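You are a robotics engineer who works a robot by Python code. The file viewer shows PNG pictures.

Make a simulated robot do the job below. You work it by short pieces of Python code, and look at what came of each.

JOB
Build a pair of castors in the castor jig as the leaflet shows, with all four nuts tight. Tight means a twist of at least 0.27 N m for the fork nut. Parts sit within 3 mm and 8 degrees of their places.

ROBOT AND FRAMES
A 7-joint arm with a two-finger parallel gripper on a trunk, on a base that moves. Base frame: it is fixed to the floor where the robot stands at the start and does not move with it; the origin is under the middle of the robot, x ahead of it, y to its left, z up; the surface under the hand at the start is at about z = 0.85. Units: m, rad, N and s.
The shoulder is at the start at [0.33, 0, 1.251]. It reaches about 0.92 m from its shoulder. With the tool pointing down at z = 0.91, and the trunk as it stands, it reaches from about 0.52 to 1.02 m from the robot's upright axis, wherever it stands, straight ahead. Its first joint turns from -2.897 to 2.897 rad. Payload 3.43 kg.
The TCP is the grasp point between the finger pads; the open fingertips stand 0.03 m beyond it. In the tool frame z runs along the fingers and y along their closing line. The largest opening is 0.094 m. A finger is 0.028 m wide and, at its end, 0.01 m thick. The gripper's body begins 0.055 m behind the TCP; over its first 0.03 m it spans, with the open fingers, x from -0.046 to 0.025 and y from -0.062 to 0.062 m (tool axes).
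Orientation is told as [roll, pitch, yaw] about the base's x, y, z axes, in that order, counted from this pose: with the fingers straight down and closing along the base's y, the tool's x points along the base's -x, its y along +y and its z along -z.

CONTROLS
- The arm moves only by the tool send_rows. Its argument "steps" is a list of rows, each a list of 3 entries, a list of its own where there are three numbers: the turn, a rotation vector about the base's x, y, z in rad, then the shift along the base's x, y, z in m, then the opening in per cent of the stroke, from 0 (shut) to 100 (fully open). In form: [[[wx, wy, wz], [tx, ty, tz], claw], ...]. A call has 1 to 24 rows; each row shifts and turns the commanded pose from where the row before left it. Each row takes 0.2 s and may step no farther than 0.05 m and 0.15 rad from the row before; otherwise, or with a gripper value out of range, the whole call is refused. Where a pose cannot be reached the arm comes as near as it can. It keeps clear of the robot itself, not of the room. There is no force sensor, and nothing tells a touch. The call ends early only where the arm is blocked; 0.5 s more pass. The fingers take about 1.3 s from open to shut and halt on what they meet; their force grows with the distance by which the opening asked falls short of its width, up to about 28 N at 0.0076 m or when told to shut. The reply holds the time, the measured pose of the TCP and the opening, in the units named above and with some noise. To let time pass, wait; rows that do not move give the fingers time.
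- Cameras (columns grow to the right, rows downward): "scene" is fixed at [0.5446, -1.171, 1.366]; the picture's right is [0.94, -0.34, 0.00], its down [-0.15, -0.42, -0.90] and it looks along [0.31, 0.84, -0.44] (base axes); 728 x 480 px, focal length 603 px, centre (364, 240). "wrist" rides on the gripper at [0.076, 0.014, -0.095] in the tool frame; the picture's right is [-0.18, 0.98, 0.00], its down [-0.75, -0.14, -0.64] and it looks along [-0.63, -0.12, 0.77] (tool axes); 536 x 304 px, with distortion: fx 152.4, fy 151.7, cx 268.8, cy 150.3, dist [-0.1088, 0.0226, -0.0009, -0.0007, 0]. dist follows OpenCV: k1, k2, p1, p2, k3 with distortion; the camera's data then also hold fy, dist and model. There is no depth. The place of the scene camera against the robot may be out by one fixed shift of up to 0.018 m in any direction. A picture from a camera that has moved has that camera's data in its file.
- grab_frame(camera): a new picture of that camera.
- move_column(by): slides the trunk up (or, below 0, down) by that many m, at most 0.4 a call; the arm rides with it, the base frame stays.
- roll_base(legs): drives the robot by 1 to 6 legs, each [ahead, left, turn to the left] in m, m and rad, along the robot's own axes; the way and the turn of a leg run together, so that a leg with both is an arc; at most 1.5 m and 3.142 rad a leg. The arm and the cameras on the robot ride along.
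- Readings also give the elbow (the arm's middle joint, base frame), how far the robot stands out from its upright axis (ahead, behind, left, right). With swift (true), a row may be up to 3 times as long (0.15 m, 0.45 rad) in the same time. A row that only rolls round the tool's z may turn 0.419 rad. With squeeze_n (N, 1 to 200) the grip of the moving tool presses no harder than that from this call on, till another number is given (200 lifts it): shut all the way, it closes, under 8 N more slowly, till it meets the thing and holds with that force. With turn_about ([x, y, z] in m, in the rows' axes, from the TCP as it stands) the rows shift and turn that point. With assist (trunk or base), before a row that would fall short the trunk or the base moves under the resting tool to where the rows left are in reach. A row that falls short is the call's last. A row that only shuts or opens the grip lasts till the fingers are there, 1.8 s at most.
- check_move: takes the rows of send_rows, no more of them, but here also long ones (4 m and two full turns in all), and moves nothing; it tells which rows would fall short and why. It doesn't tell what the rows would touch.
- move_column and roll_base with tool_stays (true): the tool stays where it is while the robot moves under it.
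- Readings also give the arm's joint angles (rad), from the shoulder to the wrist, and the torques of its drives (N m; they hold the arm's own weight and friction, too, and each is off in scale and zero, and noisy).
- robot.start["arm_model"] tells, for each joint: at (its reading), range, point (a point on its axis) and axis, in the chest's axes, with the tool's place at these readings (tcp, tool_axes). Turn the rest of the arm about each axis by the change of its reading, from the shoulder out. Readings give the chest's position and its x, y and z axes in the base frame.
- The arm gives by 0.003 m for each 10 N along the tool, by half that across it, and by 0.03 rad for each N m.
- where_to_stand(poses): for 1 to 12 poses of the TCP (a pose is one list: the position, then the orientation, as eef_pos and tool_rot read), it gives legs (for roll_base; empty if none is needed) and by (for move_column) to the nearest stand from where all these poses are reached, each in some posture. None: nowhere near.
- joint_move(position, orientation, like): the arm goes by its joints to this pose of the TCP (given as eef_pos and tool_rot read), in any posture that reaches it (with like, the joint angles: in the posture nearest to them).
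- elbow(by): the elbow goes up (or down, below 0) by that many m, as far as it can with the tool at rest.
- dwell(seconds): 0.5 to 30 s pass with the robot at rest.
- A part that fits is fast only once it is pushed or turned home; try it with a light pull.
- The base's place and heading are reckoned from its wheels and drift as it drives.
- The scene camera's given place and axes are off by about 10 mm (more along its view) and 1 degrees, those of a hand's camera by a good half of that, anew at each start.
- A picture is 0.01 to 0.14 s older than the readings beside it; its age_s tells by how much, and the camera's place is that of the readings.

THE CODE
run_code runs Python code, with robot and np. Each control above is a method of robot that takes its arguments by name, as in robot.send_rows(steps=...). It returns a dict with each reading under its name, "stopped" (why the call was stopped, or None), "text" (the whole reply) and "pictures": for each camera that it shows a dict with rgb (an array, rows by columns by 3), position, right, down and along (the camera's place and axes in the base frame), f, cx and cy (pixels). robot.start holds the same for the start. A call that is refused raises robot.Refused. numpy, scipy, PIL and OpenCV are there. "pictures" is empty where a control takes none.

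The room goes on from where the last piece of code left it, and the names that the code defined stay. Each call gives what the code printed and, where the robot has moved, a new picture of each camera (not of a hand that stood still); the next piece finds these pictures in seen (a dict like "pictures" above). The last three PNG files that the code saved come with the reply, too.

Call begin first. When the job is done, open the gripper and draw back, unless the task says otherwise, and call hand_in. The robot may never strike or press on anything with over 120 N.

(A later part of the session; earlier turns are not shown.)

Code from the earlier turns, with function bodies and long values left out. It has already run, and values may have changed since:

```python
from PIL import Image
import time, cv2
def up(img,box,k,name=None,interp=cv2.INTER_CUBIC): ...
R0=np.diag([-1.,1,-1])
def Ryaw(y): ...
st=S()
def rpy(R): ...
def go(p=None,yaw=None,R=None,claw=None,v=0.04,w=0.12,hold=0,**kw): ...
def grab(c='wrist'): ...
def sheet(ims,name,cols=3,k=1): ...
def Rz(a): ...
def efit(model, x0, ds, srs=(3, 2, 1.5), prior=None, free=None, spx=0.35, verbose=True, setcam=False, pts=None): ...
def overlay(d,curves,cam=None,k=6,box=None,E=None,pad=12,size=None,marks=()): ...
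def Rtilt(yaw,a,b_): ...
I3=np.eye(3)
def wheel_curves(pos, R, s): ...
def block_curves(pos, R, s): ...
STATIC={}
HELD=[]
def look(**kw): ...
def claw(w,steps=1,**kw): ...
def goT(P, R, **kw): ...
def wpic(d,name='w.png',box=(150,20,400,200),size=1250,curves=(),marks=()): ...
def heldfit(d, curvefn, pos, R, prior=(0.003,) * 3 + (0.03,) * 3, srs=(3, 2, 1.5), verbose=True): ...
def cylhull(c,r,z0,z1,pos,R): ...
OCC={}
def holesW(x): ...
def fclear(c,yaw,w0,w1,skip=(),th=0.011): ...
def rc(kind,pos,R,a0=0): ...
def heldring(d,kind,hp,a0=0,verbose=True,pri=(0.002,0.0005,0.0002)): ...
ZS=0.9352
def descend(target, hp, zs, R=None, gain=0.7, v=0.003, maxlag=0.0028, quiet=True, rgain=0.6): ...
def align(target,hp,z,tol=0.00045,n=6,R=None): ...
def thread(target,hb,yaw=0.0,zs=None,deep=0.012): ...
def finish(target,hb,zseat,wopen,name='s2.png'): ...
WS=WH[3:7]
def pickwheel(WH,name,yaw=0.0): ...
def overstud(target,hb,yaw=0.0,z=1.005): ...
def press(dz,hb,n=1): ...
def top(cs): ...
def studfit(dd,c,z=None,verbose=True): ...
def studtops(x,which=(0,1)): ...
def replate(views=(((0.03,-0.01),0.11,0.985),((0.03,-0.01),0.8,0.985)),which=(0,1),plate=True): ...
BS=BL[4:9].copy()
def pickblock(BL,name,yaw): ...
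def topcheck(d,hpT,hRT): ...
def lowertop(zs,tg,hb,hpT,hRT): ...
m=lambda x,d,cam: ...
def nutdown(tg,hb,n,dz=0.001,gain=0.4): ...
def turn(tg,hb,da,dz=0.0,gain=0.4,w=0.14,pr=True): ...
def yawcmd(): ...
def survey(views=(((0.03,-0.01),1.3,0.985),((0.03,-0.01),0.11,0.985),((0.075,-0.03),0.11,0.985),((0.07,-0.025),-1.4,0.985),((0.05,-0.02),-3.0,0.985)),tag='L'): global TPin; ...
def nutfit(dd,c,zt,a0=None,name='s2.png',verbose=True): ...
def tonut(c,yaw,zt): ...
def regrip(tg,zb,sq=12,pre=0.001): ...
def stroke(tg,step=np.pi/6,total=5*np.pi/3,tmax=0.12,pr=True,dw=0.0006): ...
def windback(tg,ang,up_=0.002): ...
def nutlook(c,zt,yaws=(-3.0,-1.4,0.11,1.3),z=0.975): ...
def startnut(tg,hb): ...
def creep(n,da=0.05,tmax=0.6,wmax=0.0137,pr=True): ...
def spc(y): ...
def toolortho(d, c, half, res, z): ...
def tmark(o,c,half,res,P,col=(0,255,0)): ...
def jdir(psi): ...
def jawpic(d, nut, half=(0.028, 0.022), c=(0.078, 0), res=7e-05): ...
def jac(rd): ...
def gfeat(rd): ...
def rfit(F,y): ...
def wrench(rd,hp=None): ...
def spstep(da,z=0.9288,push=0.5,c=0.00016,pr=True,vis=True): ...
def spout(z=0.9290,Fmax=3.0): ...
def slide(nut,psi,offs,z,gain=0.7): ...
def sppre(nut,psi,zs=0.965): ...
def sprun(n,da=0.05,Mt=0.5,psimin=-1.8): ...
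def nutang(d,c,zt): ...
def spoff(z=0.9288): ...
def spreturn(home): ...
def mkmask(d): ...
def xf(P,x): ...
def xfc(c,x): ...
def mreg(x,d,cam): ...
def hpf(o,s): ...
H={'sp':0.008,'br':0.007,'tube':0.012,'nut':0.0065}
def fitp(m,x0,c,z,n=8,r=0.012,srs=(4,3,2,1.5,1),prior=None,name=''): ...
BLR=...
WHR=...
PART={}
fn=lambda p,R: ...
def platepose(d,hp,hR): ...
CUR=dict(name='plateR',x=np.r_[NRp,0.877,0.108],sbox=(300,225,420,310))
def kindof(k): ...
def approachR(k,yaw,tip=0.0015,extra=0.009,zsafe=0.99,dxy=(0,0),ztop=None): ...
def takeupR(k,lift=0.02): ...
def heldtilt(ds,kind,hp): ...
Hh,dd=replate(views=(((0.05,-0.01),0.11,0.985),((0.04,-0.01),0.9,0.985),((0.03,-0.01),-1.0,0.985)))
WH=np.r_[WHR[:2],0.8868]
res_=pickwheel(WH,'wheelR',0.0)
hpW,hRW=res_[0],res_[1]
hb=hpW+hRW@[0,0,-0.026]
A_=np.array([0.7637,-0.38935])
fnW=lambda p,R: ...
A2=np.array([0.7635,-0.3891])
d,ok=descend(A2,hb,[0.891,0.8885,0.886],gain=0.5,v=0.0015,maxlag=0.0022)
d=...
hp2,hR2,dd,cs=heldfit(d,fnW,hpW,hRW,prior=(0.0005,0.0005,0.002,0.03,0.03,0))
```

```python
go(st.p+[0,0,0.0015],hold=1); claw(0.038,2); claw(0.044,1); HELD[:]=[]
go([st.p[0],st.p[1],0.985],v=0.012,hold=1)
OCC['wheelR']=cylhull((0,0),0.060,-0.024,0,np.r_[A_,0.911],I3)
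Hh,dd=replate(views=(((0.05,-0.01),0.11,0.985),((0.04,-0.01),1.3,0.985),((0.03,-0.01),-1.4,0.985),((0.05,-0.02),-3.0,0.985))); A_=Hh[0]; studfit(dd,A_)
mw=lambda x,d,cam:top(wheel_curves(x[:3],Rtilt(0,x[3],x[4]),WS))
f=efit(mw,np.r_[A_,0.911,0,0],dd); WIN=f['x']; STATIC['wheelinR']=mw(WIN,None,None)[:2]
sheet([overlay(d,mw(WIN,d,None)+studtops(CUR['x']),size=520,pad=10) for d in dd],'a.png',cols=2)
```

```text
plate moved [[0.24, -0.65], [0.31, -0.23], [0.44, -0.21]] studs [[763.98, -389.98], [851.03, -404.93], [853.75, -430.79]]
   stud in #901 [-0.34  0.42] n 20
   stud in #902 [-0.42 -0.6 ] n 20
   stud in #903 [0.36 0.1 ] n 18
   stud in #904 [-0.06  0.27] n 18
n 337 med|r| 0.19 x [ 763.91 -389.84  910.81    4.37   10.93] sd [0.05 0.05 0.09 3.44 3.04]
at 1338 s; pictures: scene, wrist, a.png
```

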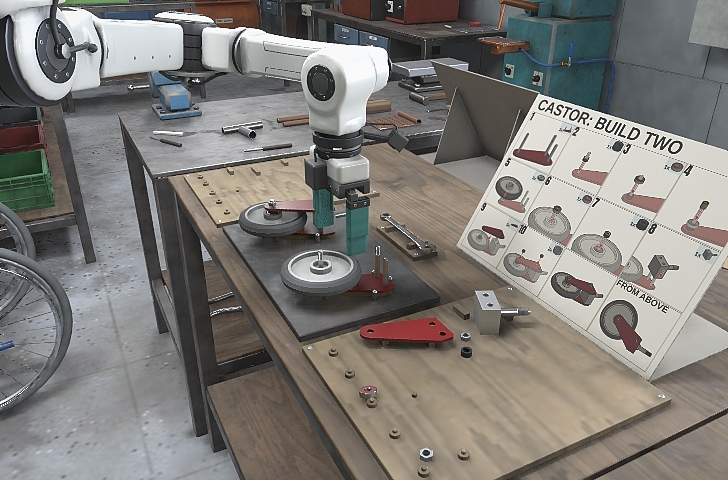

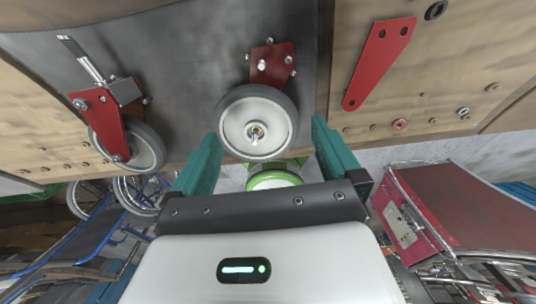

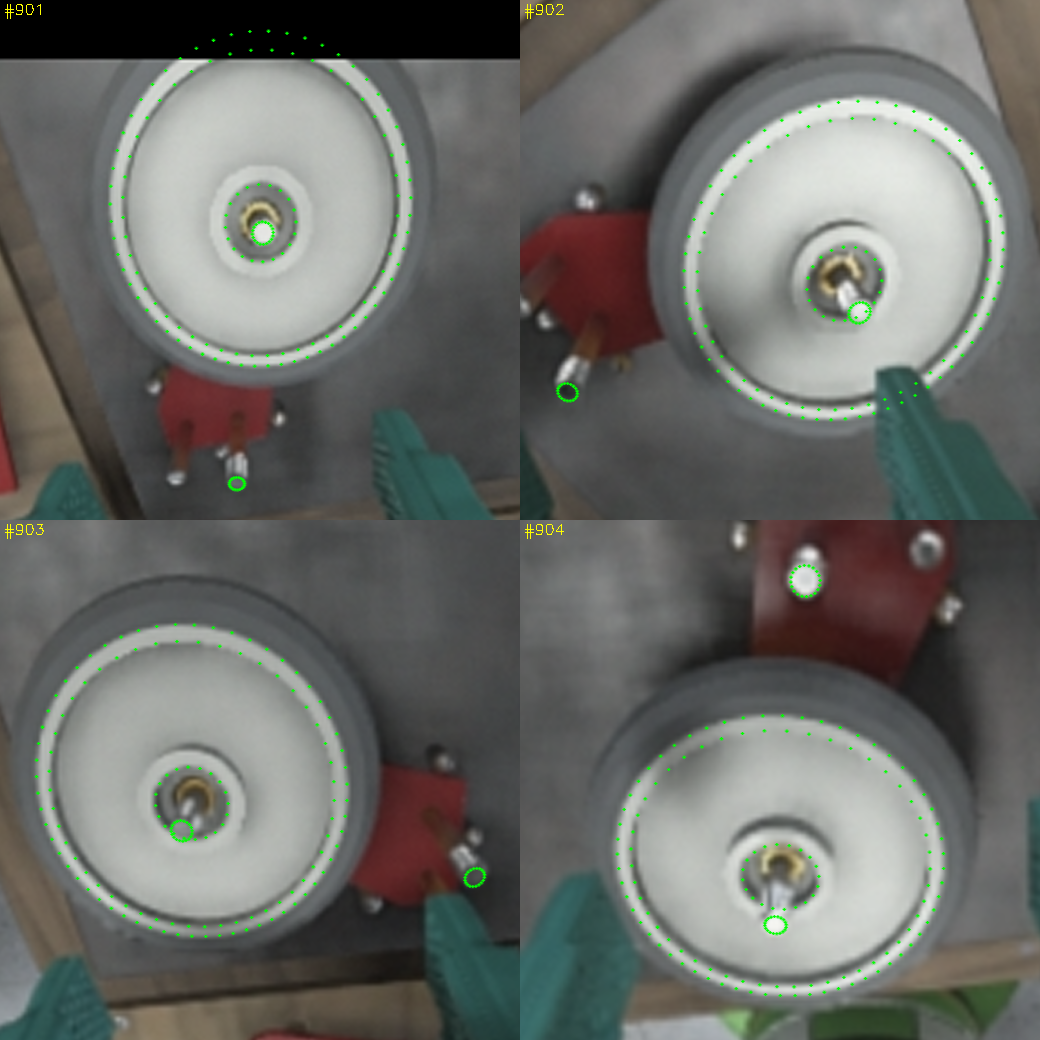

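```python
A_=np.array([0.76392,-0.3899])
print(fclear(PART['br2R'][:2],1.564-np.pi,0.022,0.031,skip=('br2R',)))
d,ok=approachR('br2R',1.564-np.pi,tip=0.0027,ztop=0.8702)
print(ok)
if ok:
    hp0,hp2=takeupR('br2R')
    go([st.p[0],st.p[1],0.96],v=0.015); go(yaw=0,hold=1); d=look()
    x=heldtilt([d,st.log[-2]],'br',hp0)
    hp3,dd,cs,f=heldring(d,'br',hp0); print(hp3*1e3)
    Image.fromarray(overlay(dd,cs,box=(238,105,292,159),size=700)).save('w.png')
```

```text
(np.float64(0.0022608121080402136), 'peg1')
  z 920.6 (aim 919.2) err [-0.24 -1.32] rpy [    1.  -262. -1579.] tq [12.87 -7.94  4.   -0.74  0.27 -0.04] w 0.0306
  z 908.6 (aim 908.6) err [-0.04  1.05] rpy [    3.  -261. -1578.] tq [12.34 -7.75  4.19 -0.68  0.3   0.01] w 0.0306
  refit moved [-0.06  0.44] ang 0.0
  z 899.6 (aim 901.8) err [-1.    1.18] rpy [    3.  -261. -1578.] tq [11.73 -7.71  3.99 -0.71  0.31 -0.03] w 0.0306
  z 898.3 (aim 898.0) err [-0.36 -0.01] rpy [    3.  -261. -1579.] tq [12.12 -7.64  4.14 -0.69  0.29 -0.01] w 0.0306
  z 895.2 (aim 895.0) err [-0.94 -0.65] rpy [    2.  -261. -1578.] tq [11.91 -7.61  4.09 -0.72  0.34  0.02] w 0.0306
True
width 0.0205 expected [ 0.4986  0.3066 25.2824] axis in tool [-0.003  0.001 -1.   ]
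n 18 med|r| 0.24 x [0.47 0.02 0.01 0.  ] sd [0.26 0.36 0.2  0.  ]
held [ 0.9697  0.1209 25.2929] w 0.0203
#913 true [ 744.99 -625.26  961.23] rpy [ -2.5   6.7 -11.4] | true-cmd [-2.88 -1.39  1.23] [ -2.4   6.7 -11.4] | true-read [-0.14  0.64 -1.01] | pts 15 sd [0.11 0.11 0.1 ] w 0.0203
n 41 med|r| 0.19 x [ 0.24 -0.08 -0.01  0.34  9.07] sd [ 0.23  0.18  0.3   9.85 24.96]
n 24 med|r| 0.20 x [ 0.17 -0.13 -0.01  0.  ] sd [0.18 0.18 0.2  0.  ]
[ 0.6727 -0.0311 25.2745]
at 1353 s; pictures: scene, wrist, s1.png, w.png
```

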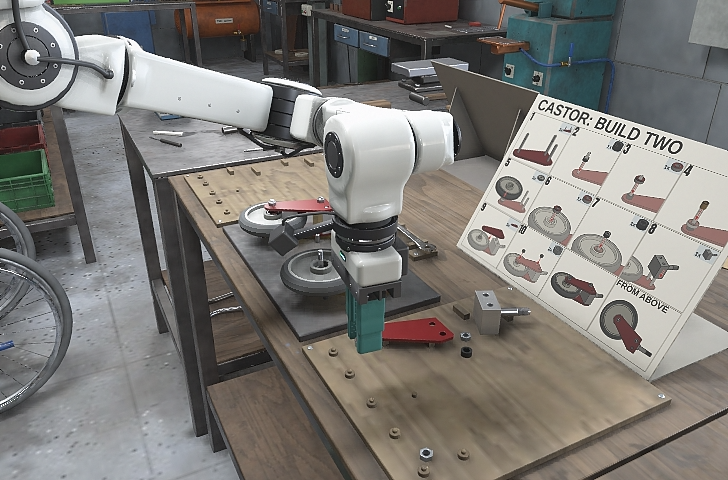

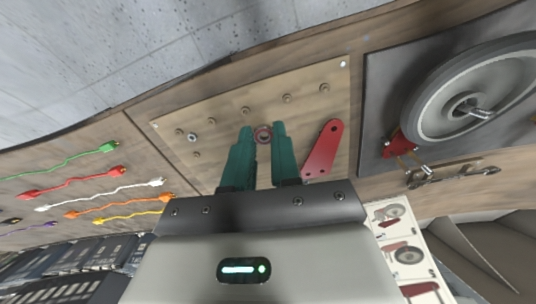

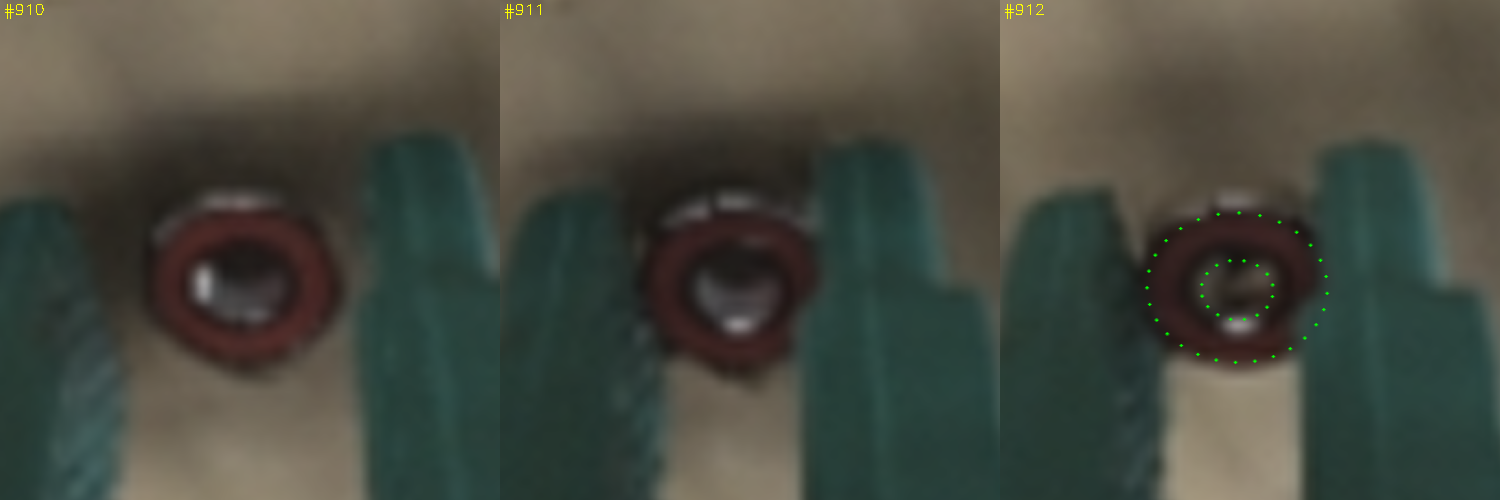

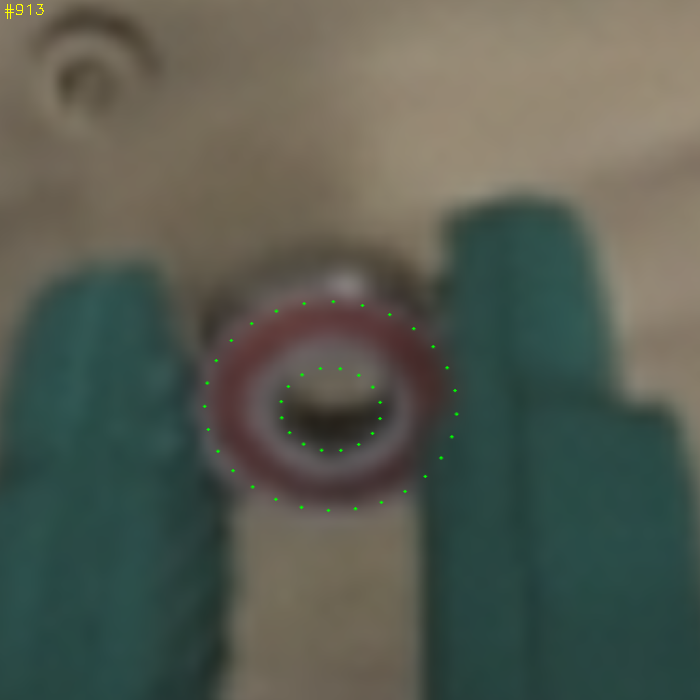

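```python
hb=np.array([0.00072,0.0001,hp0[2]+H['br']])
d,ok=thread(A_,hb); print(ok)
if ok:
    d,ok=descend(A_,hb,[0.917,0.9135],gain=0.5,v=0.003)
    d,ok=descend(A_,hb,[0.9118,0.9105],gain=0.4,v=0.001); print(ok)
    wpic(d,box=(225,85,305,175),size=700)
```

```text
z 950.7 (aim 951.2) err [ 2.15 -0.32] rpy [ 2. -3.  6.] tq [13.48 -8.09  1.86 -0.74 -0.07 -0.01] w 0.0203
  z 945.0 (aim 944.2) err [0.63 0.19] rpy [ 2. -3.  6.] tq [13.25 -7.88  2.04 -0.69 -0.07 -0.02] w 0.0203
  z 939.2 (aim 939.2) err [0.31 0.99] rpy [ 3. -3. -2.] tq [13.38 -7.92  2.37 -0.68  0.03  0.01] w 0.0203
  z 937.7 (aim 938.2) err [-0.11  1.08] rpy [ 4. -3. -3.] tq [13.13 -7.87  1.94 -0.68  0.03  0.04] w 0.0203
  z 937.3 (aim 938.2) err [ 0.64 -0.56] rpy [ 2. -4. -2.] tq [13.08 -8.01  2.37 -0.66 -0.08 -0.02] w 0.0203
  z 938.5 (aim 938.2) err [ 0.08 -0.87] rpy [ 3. -3. -2.] tq [13.67 -8.09  2.38 -0.79 -0.06  0.01] w 0.0203
  z 939.2 (aim 938.2) err [ 0.02 -0.09] rpy [ 3. -2. -2.] tq [13.53 -8.    1.86 -0.8  -0.06  0.03] w 0.0203
aligned True
  z 933.3 (aim 934.2) err [0.08 0.32] rpy [ 3. -4. -2.] tq [12.97 -7.79  2.36 -0.68  0.03  0.04] w 0.0203
  z 931.8 (aim 931.2) err [-0.21 -0.11] rpy [ 3. -5. -2.] tq [12.97 -7.75  2.43 -0.87  0.    0.04] w 0.0203
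  z 927.0 (aim 927.2) err [-0.55 -0.27] rpy [ 3. -4. -5.] tq [12.63 -7.32  2.27 -0.78  0.08  0.04] w 0.0203
  z 923.2 (aim 923.2) err [0.33 0.76] rpy [ 2. -2. -5.] tq [13.03 -7.69  1.89 -0.52 -0.09 -0.03] w 0.0203
True
  z 917.6 (aim 917.0) err [0.56 0.6 ] rpy [ 3. -1. -5.] tq [13.15 -8.    1.94 -0.57  0.03  0.04] w 0.0203
  z 913.2 (aim 913.5) err [ 0.56 -0.08] rpy [ 3. -2. -4.] tq [12.89 -7.91  2.34 -0.67  0.08  0.03] w 0.0203
  z 911.2 (aim 911.8) err [-0.09 -0.17] rpy [ 4. -3. -5.] tq [12.78 -7.65  2.37 -0.78  0.05  0.04] w 0.0203
  z 909.9 (aim 910.5) err [ 0.06 -0.18] rpy [ 3. -3. -5.] tq [12.9  -7.84  2.47 -0.67  0.04  0.02] w 0.0203
True
at 1368 s; pictures: scene, wrist, s1.png, w.png
```

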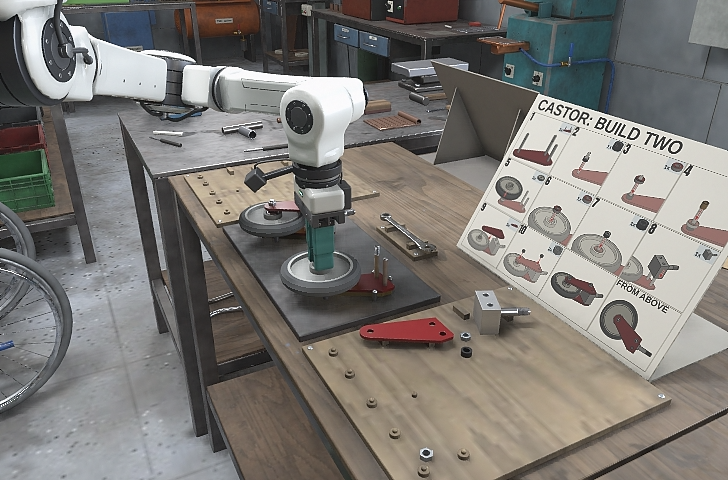

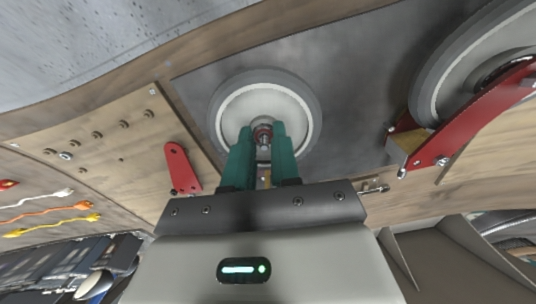

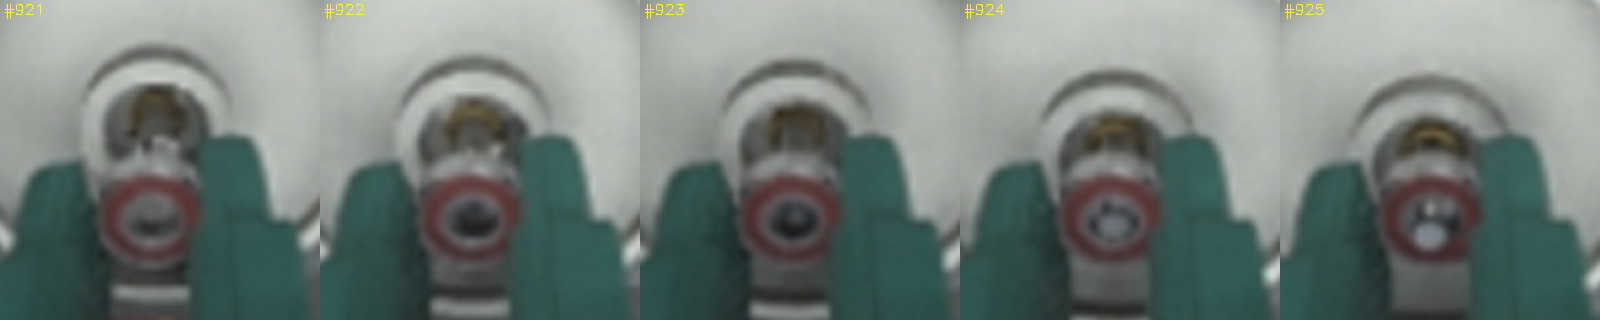

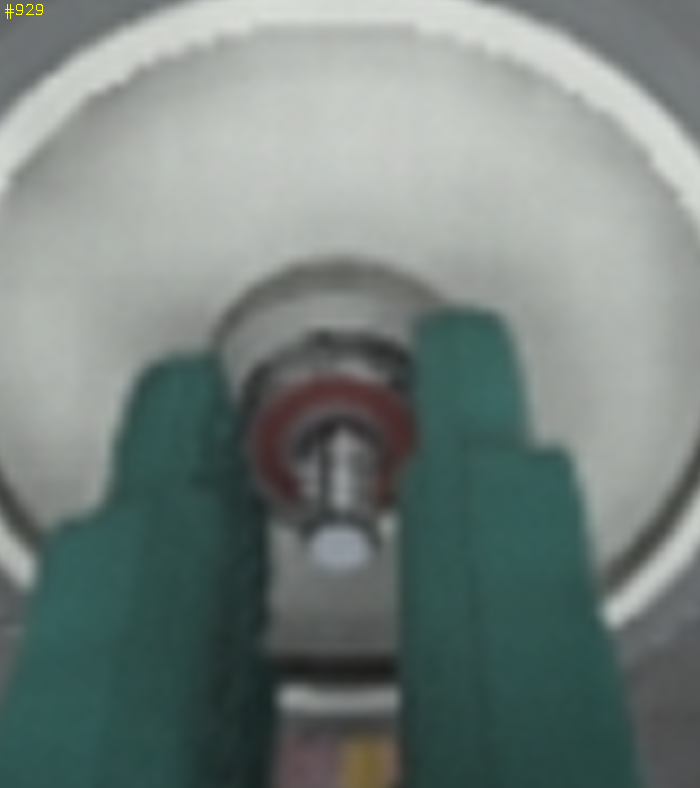

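```python
claw(0.028,2); HELD[:]=[]; d=look(quiet=True); dr=d
go([st.p[0],st.p[1],0.985],v=0.012,hold=1)
STATIC.pop('wheelinR')
Hh,dd=replate(views=(((0.05,-0.01),0.11,0.985),((0.04,-0.01),1.3,0.985),((0.03,-0.01),-1.4,0.985),((0.05,-0.02),-3.0,0.985))); A_=Hh[0]; studfit(dd,A_)
mw=lambda x,d,cam:top(wheel_curves(x[:3],Rtilt(0,x[3],x[4]),WS)[:2])
f=efit(mw,np.r_[A_,0.911,0,0],dd); WIN=f['x']; STATIC['wheelinR']=mw(WIN,None,None)
mbr=lambda x,d,cam:top(rc('br',x[:3],I3)[:1]); f=efit(mbr,np.r_[A_,0.911],dd,srs=(3,2,1.5,1))
sheet([overlay(dr,[],box=(235,100,295,160),size=400)]+[overlay(d,mbr(f['x'],d,None),size=400,pad=14) for d in dd]+[cv2.resize(np.asarray(up(grab('scene')['rgb'],(295,240,345,290),8)),(400,400))],'a.png',cols=3)
```

```text
plate moved [[-0.69, -0.54], [-0.53, 0.46], [-0.23, 0.49]] studs [[763.28, -390.52], [850.5, -404.48], [853.52, -430.3]]
   stud in #931 [0.02 0.42] n 19
   stud in #932 [-0.5   0.46] n 20
   stud in #933 [ 0.53 -0.49] n 20
   stud in #934 [ 0.35 -0.01] n 20
n 253 med|r| 0.16 x [ 763.13 -390.63  911.13    8.31    1.37] sd [0.06 0.05 0.11 3.57 3.22]
n 103 med|r| 0.20 x [ 763.49 -390.39  911.33] sd [0.07 0.07 0.23]
at 1384 s; pictures: scene, wrist, a.png
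```

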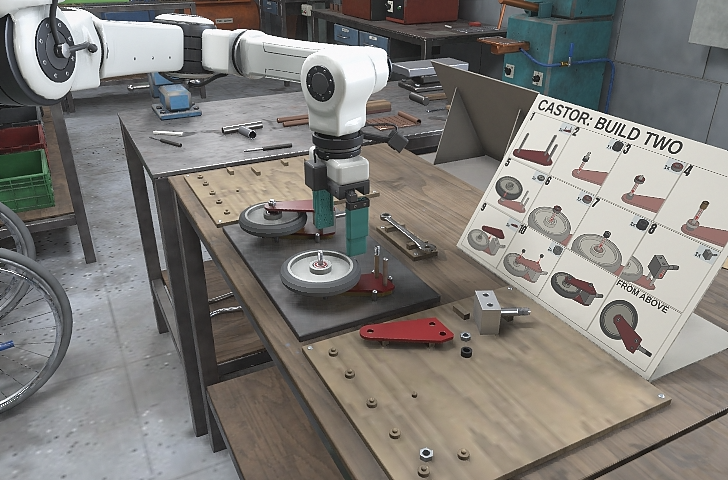

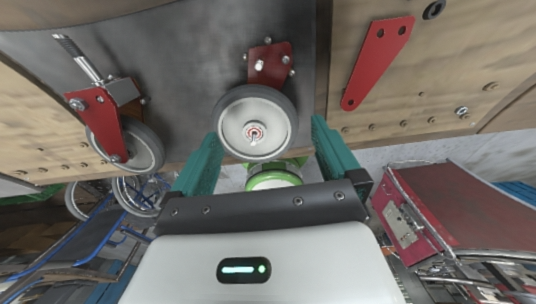

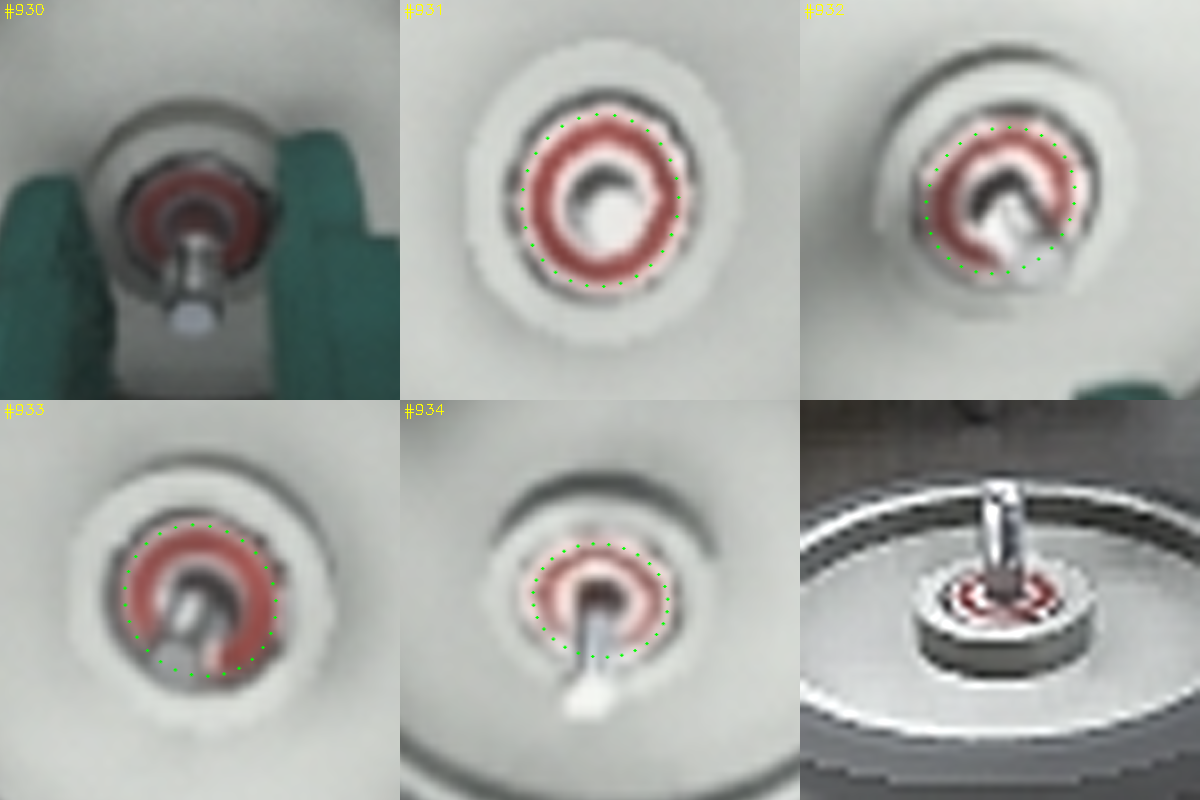

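```python
A_=np.array([0.7634,-0.3904])
for y in np.arange(-2.2,1.3,0.3): print(round(y,2),fclear(PART['sp2R'][:2],y,0.015,0.024,skip=('sp2R',)))
y=max(np.arange(-2.0,1.2,0.1),key=lambda y:fclear(PART['sp2R'][:2],y,0.015,0.024,skip=('sp2R',))[0]); print(y)
d,ok=approachR('sp2R',y,tip=0.002)
if ok: hp0,hp2=takeupR('sp2R')
```

```text
-2.2 (np.float64(0.0), 'top')
-1.9 (np.float64(0.002843653380687063), 'top')
-1.6 (np.float64(0.00815813404438457), 'top')
-1.3 (np.float64(0.00528387641206606), 'nut1R')
-1.0 (np.float64(0.002020303030375889), 'nut1R')
-0.7 (np.float64(0.005040105424175961), 'nut1R')
-0.4 (np.float64(0.0020938700283904318), 'top')
-0.1 (np.float64(7.41324373600416e-05), 'top')
0.2 (np.float64(0.0024101636378081603), 'top')
0.5 (np.float64(0.0019005064584182024), 'top')
0.8 (np.float64(0.0), 'top')
1.1 (np.float64(0.0015108812321108778), 'top')
-1.4999999999999996
  z 919.2 (aim 917.8) err [-0.54  0.01] rpy [    0.     4. -1503.] tq [16.88 -8.57  2.98 -0.68  0.01  0.06] w 0.0236
  z 906.3 (aim 906.8) err [-0.48  0.55] rpy [    0.     4. -1503.] tq [16.78 -8.48  2.54 -0.64  0.05  0.05] w 0.0236
  refit moved [-0.33  0.42] ang 0.0
  z 900.3 (aim 899.8) err [ 1.   -0.43] rpy [    0.     3. -1502.] tq [17.01 -8.45  3.05 -0.66  0.05  0.03] w 0.0236
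  z 895.4 (aim 895.8) err [-0.84 -0.78] rpy [    0.     2. -1503.] tq [17.48 -8.75  2.7  -0.78 -0.09  0.05] w 0.0236
  z 893.8 (aim 892.8) err [-0.13 -0.5 ] rpy [    0.     3. -1504.] tq [16.73 -8.53  2.84 -0.67  0.05  0.03] w 0.0236
width 0.013 expected [ 0.689  -0.3636 24.22  ] axis in tool [ 0.003 -0.    -1.   ]
n 8 med|r| 0.15 x [0.46 0.09 0.01 0.  ] sd [0.37 0.45 0.2  0.  ]
held [ 1.1468  0.1888 24.2282] w 0.013
at 1395 s; pictures: scene, wrist, s1.png
```

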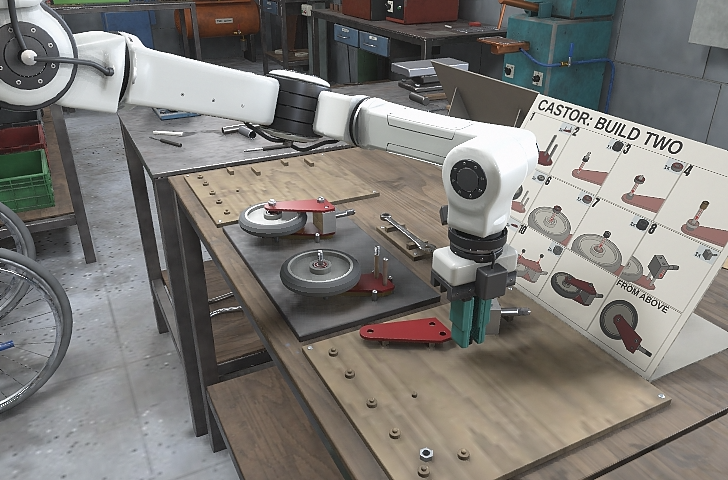

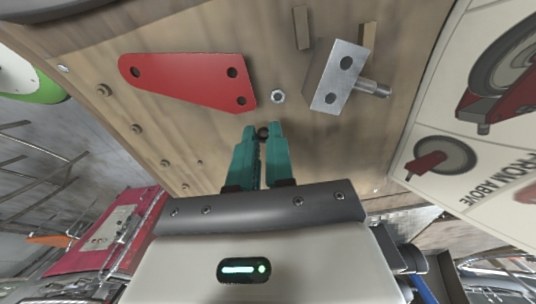

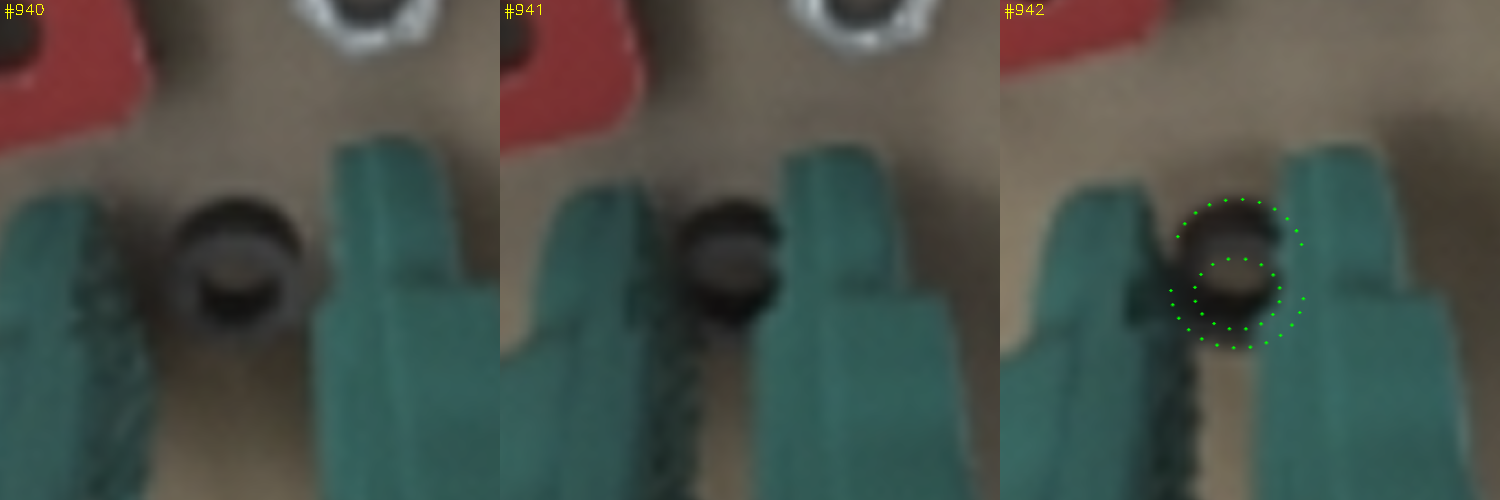

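```python
hb=np.array([0.0011,0.00015,hp0[2]+H['sp']])
d,ok=thread(A_,hb); print(ok)
if ok: d,ok=finish(A_,hb,0.9115,0.021); print(ok)
```

```text
z 948.4 (aim 951.2) err [ 0.4  -0.32] rpy [-5. -1. -1.] tq [13.02 -7.81  1.67 -0.74  0.04  0.04] w 0.0130
  z 944.1 (aim 944.2) err [1.08 0.42] rpy [ 2. -5. -1.] tq [13.05 -7.8   1.8  -0.7   0.01  0.05] w 0.0130
  z 939.7 (aim 939.2) err [-0.58 -0.29] rpy [ 2. -3. -1.] tq [13.09 -7.79  2.33 -0.67  0.   -0.03] w 0.0130
  z 938.8 (aim 938.2) err [-0.43  0.6 ] rpy [ 3. -2. -1.] tq [13.07 -7.84  2.   -0.66  0.02  0.02] w 0.0130
  z 937.4 (aim 938.2) err [0.83 0.31] rpy [ 3. -4. -1.] tq [13.05 -7.96  2.31 -0.69 -0.02 -0.01] w 0.0130
  z 937.5 (aim 938.2) err [0.73 0.26] rpy [ 2. -4. -1.] tq [13.39 -7.93  2.28 -0.73 -0.03  0.02] w 0.0130
  z 938.3 (aim 938.2) err [-0.14  0.71] rpy [ 2. -4. -1.] tq [13.6  -8.08  1.94 -0.76 -0.08  0.03] w 0.0130
  z 938.2 (aim 938.2) err [-0.1   0.78] rpy [ 3. -3. -1.] tq [13.18 -7.93  2.14 -0.74 -0.01  0.02] w 0.0130
  z 938.3 (aim 938.2) err [-0.13  0.44] rpy [ 2. -4. -0.] tq [13.77 -8.11  2.36 -0.76 -0.12 -0.01] w 0.0130
aligned True
  z 934.8 (aim 934.2) err [-0.2  -1.23] rpy [ 2. -5. -1.] tq [12.72 -7.7   1.96 -0.67  0.05  0.06] w 0.0130
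  z 931.7 (aim 931.2) err [-0.18 -0.5 ] rpy [ 3. -4. -1.] tq [12.89 -7.79  2.52 -0.62  0.17  0.06] w 0.0130
  z 927.0 (aim 927.2) err [-0.31 -0.67] rpy [ 3. -3. -1.] tq [12.75 -7.84  2.21 -0.66  0.24  0.04] w 0.0130
  z 922.9 (aim 923.2) err [-0.14 -0.45] rpy [ 3. -3. -0.] tq [12.95 -7.82  2.31 -0.68  0.03  0.03] w 0.0130
True
  z 918.1 (aim 918.7) err [ 0.11 -0.19] rpy [ 3. -2. -0.] tq [13.   -7.84  2.34 -0.67  0.07  0.04] w 0.0130
  z 915.1 (aim 914.5) err [-0.77  0.4 ] rpy [ 2. -4. -1.] tq [12.85 -7.72  2.88 -0.67 -0.01  0.04] w 0.0130
  z 912.5 (aim 912.0) err [-0.74  0.51] rpy [ 2. -3. -0.] tq [12.93 -7.63  2.32 -0.68  0.02  0.05] w 0.0130
True
at 1413 s; pictures: scene, wrist, s1.png, s2.png
```

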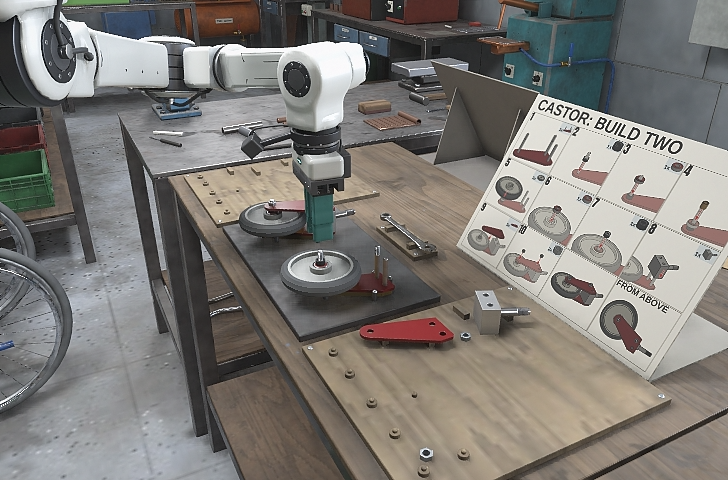

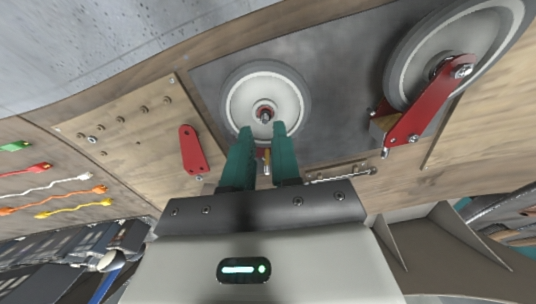

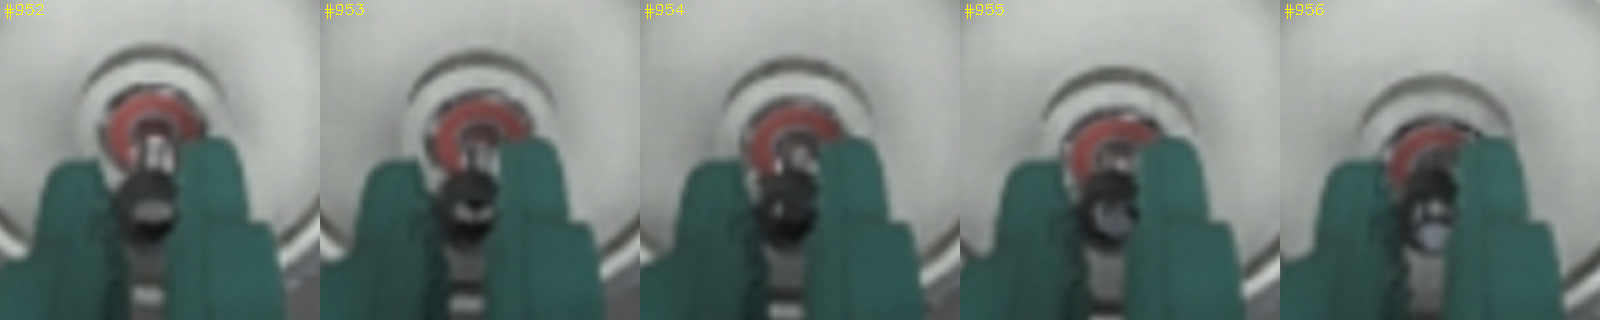

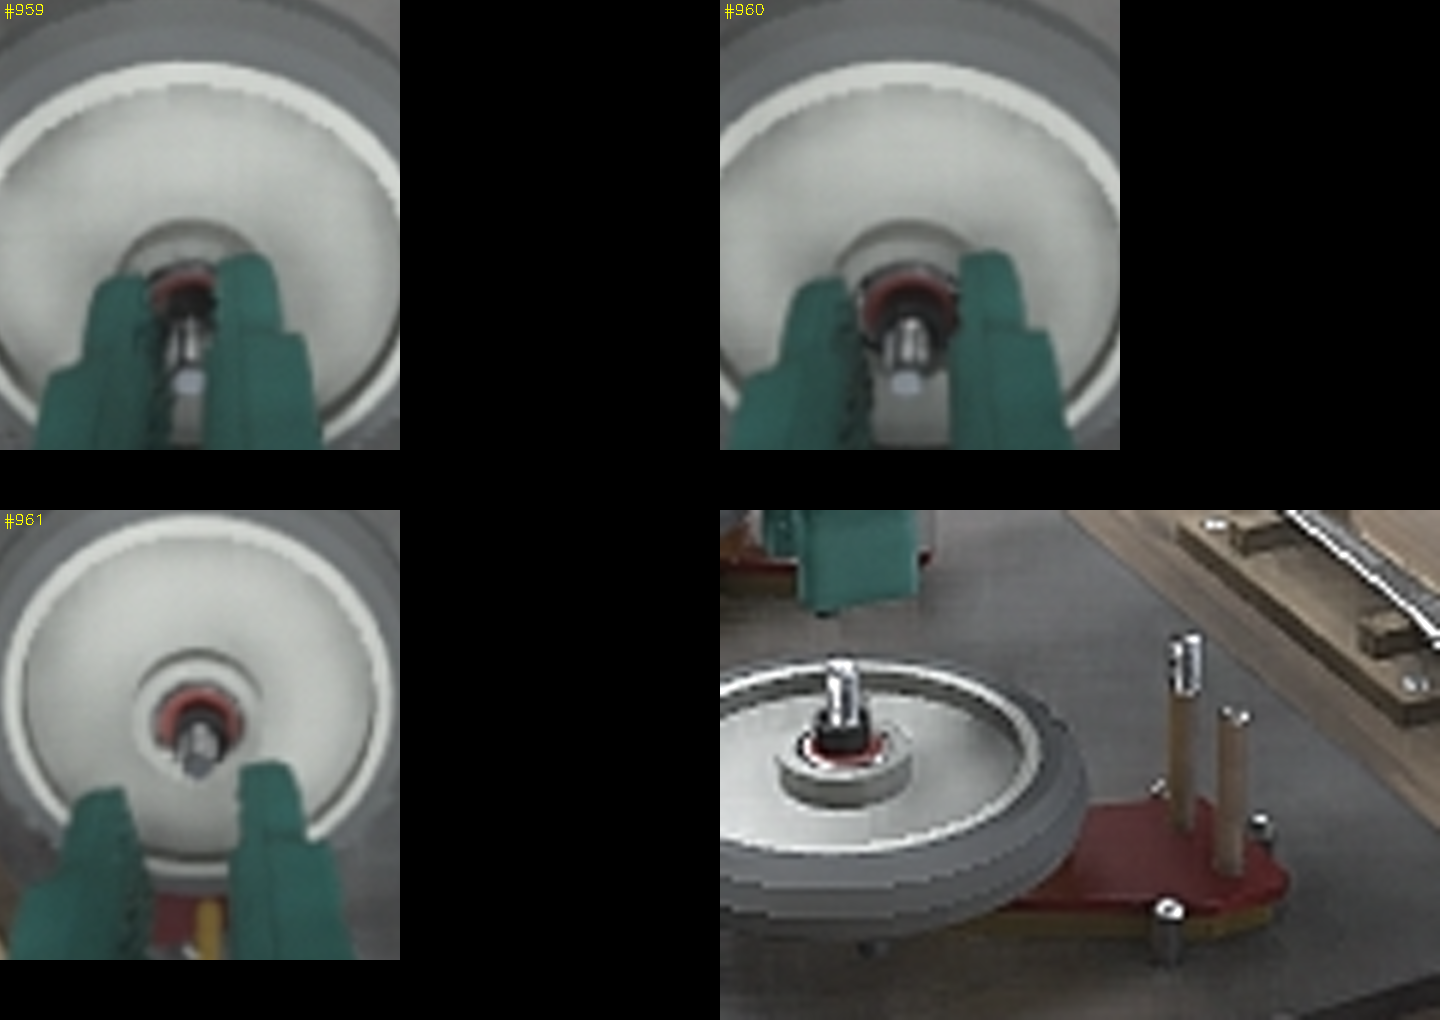

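```python
STATIC.pop('wheelinR')
Hh,dd=replate(views=(((0.09,-0.03),0.11,0.985),((0.08,-0.02),1.3,0.985),((0.08,-0.03),-1.4,0.985),((0.06,-0.02),-3.0,0.985))); studfit(dd,Hh[1])
f=efit(mw,np.r_[Hh[0],0.911,0,0],dd); WIN=f['x']; STATIC['wheelinR']=mw(WIN,None,None)
BL=np.r_[BLR[:2],0.9028,BLR[3]]
res_=pickblock(BL,'blockR',BL[3])
```

```text
plate moved [[0.31, 0.09], [0.28, -0.1], [0.22, -0.11]] studs [[763.59, -390.43], [850.77, -404.58], [853.74, -430.41]]
   stud in #962 [-0.23 -0.25] n 19
   stud in #963 [-0.35 -0.34] n 20
   stud in #964 [ 0.33 -0.28] n 20
   stud in #965 [-0.24  0.03] n 20
n 235 med|r| 0.17 x [ 763.4  -390.38  910.89    3.57    7.67] sd [0.06 0.05 0.12 3.19 3.04]
  z 956.1 (aim 955.8) err [-0.59 -0.14] rpy [  -1.   -2. -327.] tq [18.85 -8.61  2.67 -0.75  0.02  0.01] w 0.0620
  z 942.5 (aim 942.8) err [ 1.63 -0.49] rpy [  -2.   -0. -326.] tq [18.04 -8.67  2.86 -0.7  -0.04 -0.01] w 0.0620
  z 929.7 (aim 930.8) err [ 0.62 -0.25] rpy [  -1.   -3. -326.] tq [18.31 -8.32  3.13 -0.7   0.03  0.03] w 0.0620
  z 918.6 (aim 918.8) err [0.02 0.41] rpy [  -0.   -2. -326.] tq [18.42 -8.36  3.32 -0.7   0.06  0.  ] w 0.0620
  z 910.3 (aim 910.8) err [ 0.24 -0.17] rpy [   0.   -1. -326.] tq [18.02 -8.25  3.05 -0.71  0.04  0.04] w 0.0620
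width 0.0497 expected [ 0.257  -0.3447  7.1472] [ 0.4165  1.5052 -4.2452]
n 60 med|r| 0.16 x [ 1.1   0.59  0.03 -0.04 -0.04 -7.26] sd [0.16 0.13 0.19 1.99 1.94 5.27]
gripped [1.3606 0.2489 7.1763] [0.4475 1.4666 3.015 ]
n 60 med|r| 0.14 x [-0.04  0.03 -0.   -0.1  -3.09 -0.35] sd [0.15 0.12 0.19 1.98 6.47 4.8 ]
lifted [1.3255 0.2773 7.1756] [ 0.5429 -1.6259  3.3652] [ 0.66 19.09 -8.88  2.94 -0.78 -0.01  0.02]
at 1440 s; pictures: scene, wrist, s1.png
```

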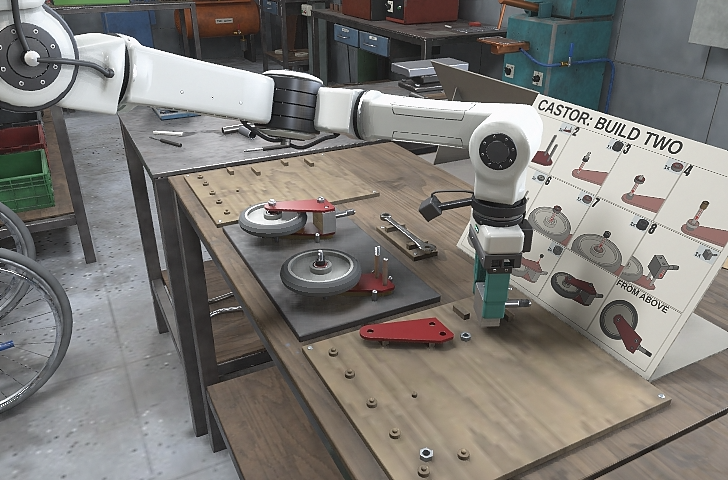

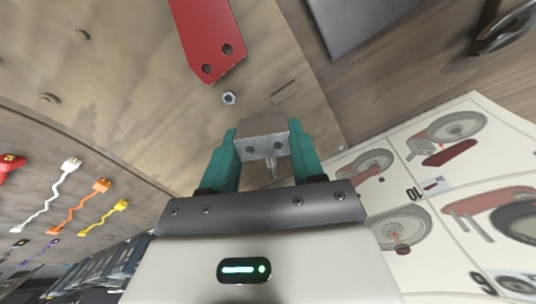

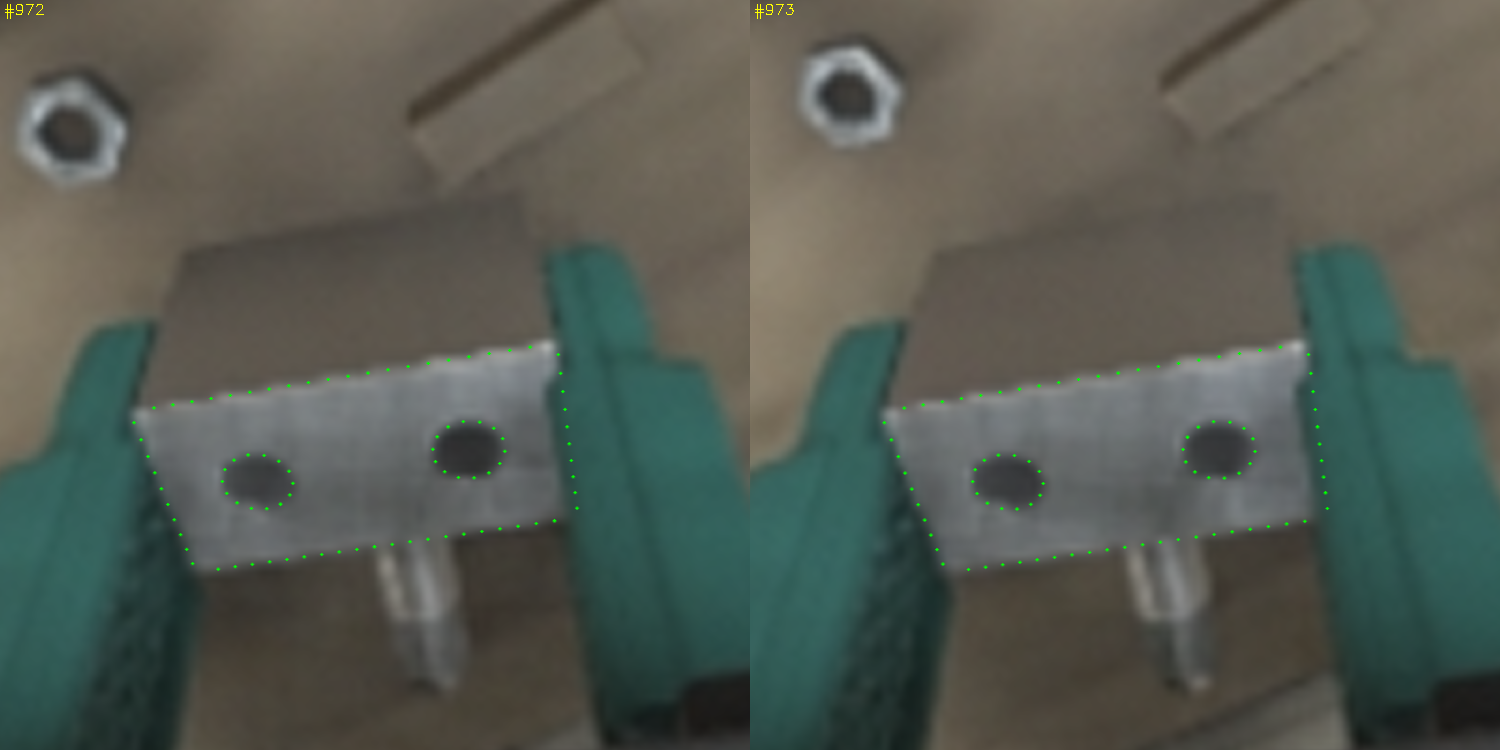

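```python
fnB=lambda p,R:block_curves(p,R,BS)
for i in range(967,974):
    d=st.log[i]; hp_=d['R'].T@(BL[:3]-d['P']); hR_=d['R'].T@Rz(BL[3])
    if i>=973: hp_,hR_=res_[0],res_[1]
    a,b_,_,_=heldfit(d,fnB,hp_,hR_,prior=(0.003,0.003,0.003,0.002,0.002,0.02),srs=(2,1.5,1),verbose=False)
    print(i,'exp',(hp_*1e3).round(2),'fit',(a*1e3).round(2),'world',((d['P']+d['R']@a)*1e3).round(2),'true-read',((d['P']-d['tp'])*1e3).round(2),'tool z %.2f'%(d['P'][2]*1e3))
```

```text
967 exp [-0.43  0.4  53.3 ] fit [ 0.69  0.55 52.04] world [ 955.48 -556.95  904.05] true-read [ 0.61 -1.18  0.77] tool z 956.10
968 exp [ 1.71  0.   39.74] fit [ 2.36  0.19 39.25] world [ 955.94 -557.07  903.29] true-read [ 0.51 -0.17  1.02] tool z 942.54
969 exp [ 0.74  0.07 26.89] fit [ 1.56  0.21 26.29] world [ 955.77 -557.06  903.39] true-read [-0.35 -0.48  0.09] tool z 929.69
970 exp [-0.07 -0.39 15.82] fit [ 0.5  -0.31 15.73] world [ 955.98 -557.19  902.89] true-read [ 0.72 -0.91  0.15] tool z 918.62
971 exp [0.29 0.08 7.54] fit [0.69 0.1  7.64] world [ 956.13 -557.31  902.71] true-read [ 0.44 -0.31 -0.36] tool z 910.34
972 exp [ 0.26 -0.34  7.15] fit [1.13 0.21 7.48] world [ 955.85 -556.65  902.46] true-read [-0.5  -0.54 -0.86] tool z 909.95
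973 exp [1.36 0.25 7.18] fit [1.44 0.31 7.03] world [ 955.12 -556.99  917.44] true-read [ 0.22 -0.89 -0.53] tool z 924.48
at 1440 s; pictures: none, as the robot has not moved
```

```python
hpB=np.array([0.00118,0.00022,0.0073]); hRB=res_[1]; hb=hpB+hRB@[0,0,-0.042]
Hh=holesW(CUR['x']); tg=Hh[1:].mean(0)+[-0.00005,-0.0001]; Rt=Rz(CUR['x'][3])@hRB.T; print(hb*1e3,tg*1e3,rpy(Rt))
go([st.p[0],st.p[1],1.01],v=0.015); P=np.r_[tg,0.962]-Rt@hb; goT(P,Rt,v=0.02,hold=1); d=look()
d,ok=descend(tg,hb,[0.950,0.942,0.939],R=Rt,gain=0.9,v=0.005,rgain=0.8)
d,ok=align(tg,hb,0.938,R=Rt); print(ok)
def blockerr(d):
    P=np.array([d['P']+d['R']@(hpB+hRB@[0,y,-0.042]) for y in (0.013,-0.013)]); print('   holes err',((P[:,:2]-Hh[1:])*1e3).round(2).tolist())
blockerr(d); wpic(d,box=(215,75,315,175),size=800,marks=[np.r_[Hh[1],ZS],np.r_[Hh[2],0.925],np.r_[Hh[1],0.877],np.r_[Hh[2],0.877]])
```

```text
[ 1.2416  0.2387 49.3   ] [ 852.204  -417.5914] [-0.0004 -0.0015  0.1113]
#974 true [ 852.7  -417.24 1009.48] rpy [  1.1  -3.6 110.9] | true-cmd [-4.24 -4.37 -0.06] [-3.4  3.4 -7.7] | true-read [ 0.21  0.08 -0.06] | pts 6 sd [0.14 0.09 0.15] w 0.0497
  z 951.3 (aim 950.0) err [-0.17 -0.25] rpy [  2.  -4. 110.] tq [15.25 -9.26  1.8  -0.81  0.04  0.04] w 0.0497
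  z 942.5 (aim 942.0) err [1.01 1.21] rpy [  1.  -4. 111.] tq [15.75 -9.11  2.24 -0.75  0.    0.03] w 0.0497
  z 939.6 (aim 939.0) err [ 0.33 -0.04] rpy [  1.  -4. 110.] tq [15.6  -9.19  2.44 -0.77  0.03 -0.02] w 0.0497
  z 938.1 (aim 938.0) err [-0.11 -0.2 ] rpy [  1.  -3. 110.] tq [15.3  -9.08  2.12 -0.77  0.03  0.01] w 0.0497
True
   holes err [[-0.15, -0.3], [-0.18, -0.3]]
at 1447 s; pictures: scene, wrist, w.png
```

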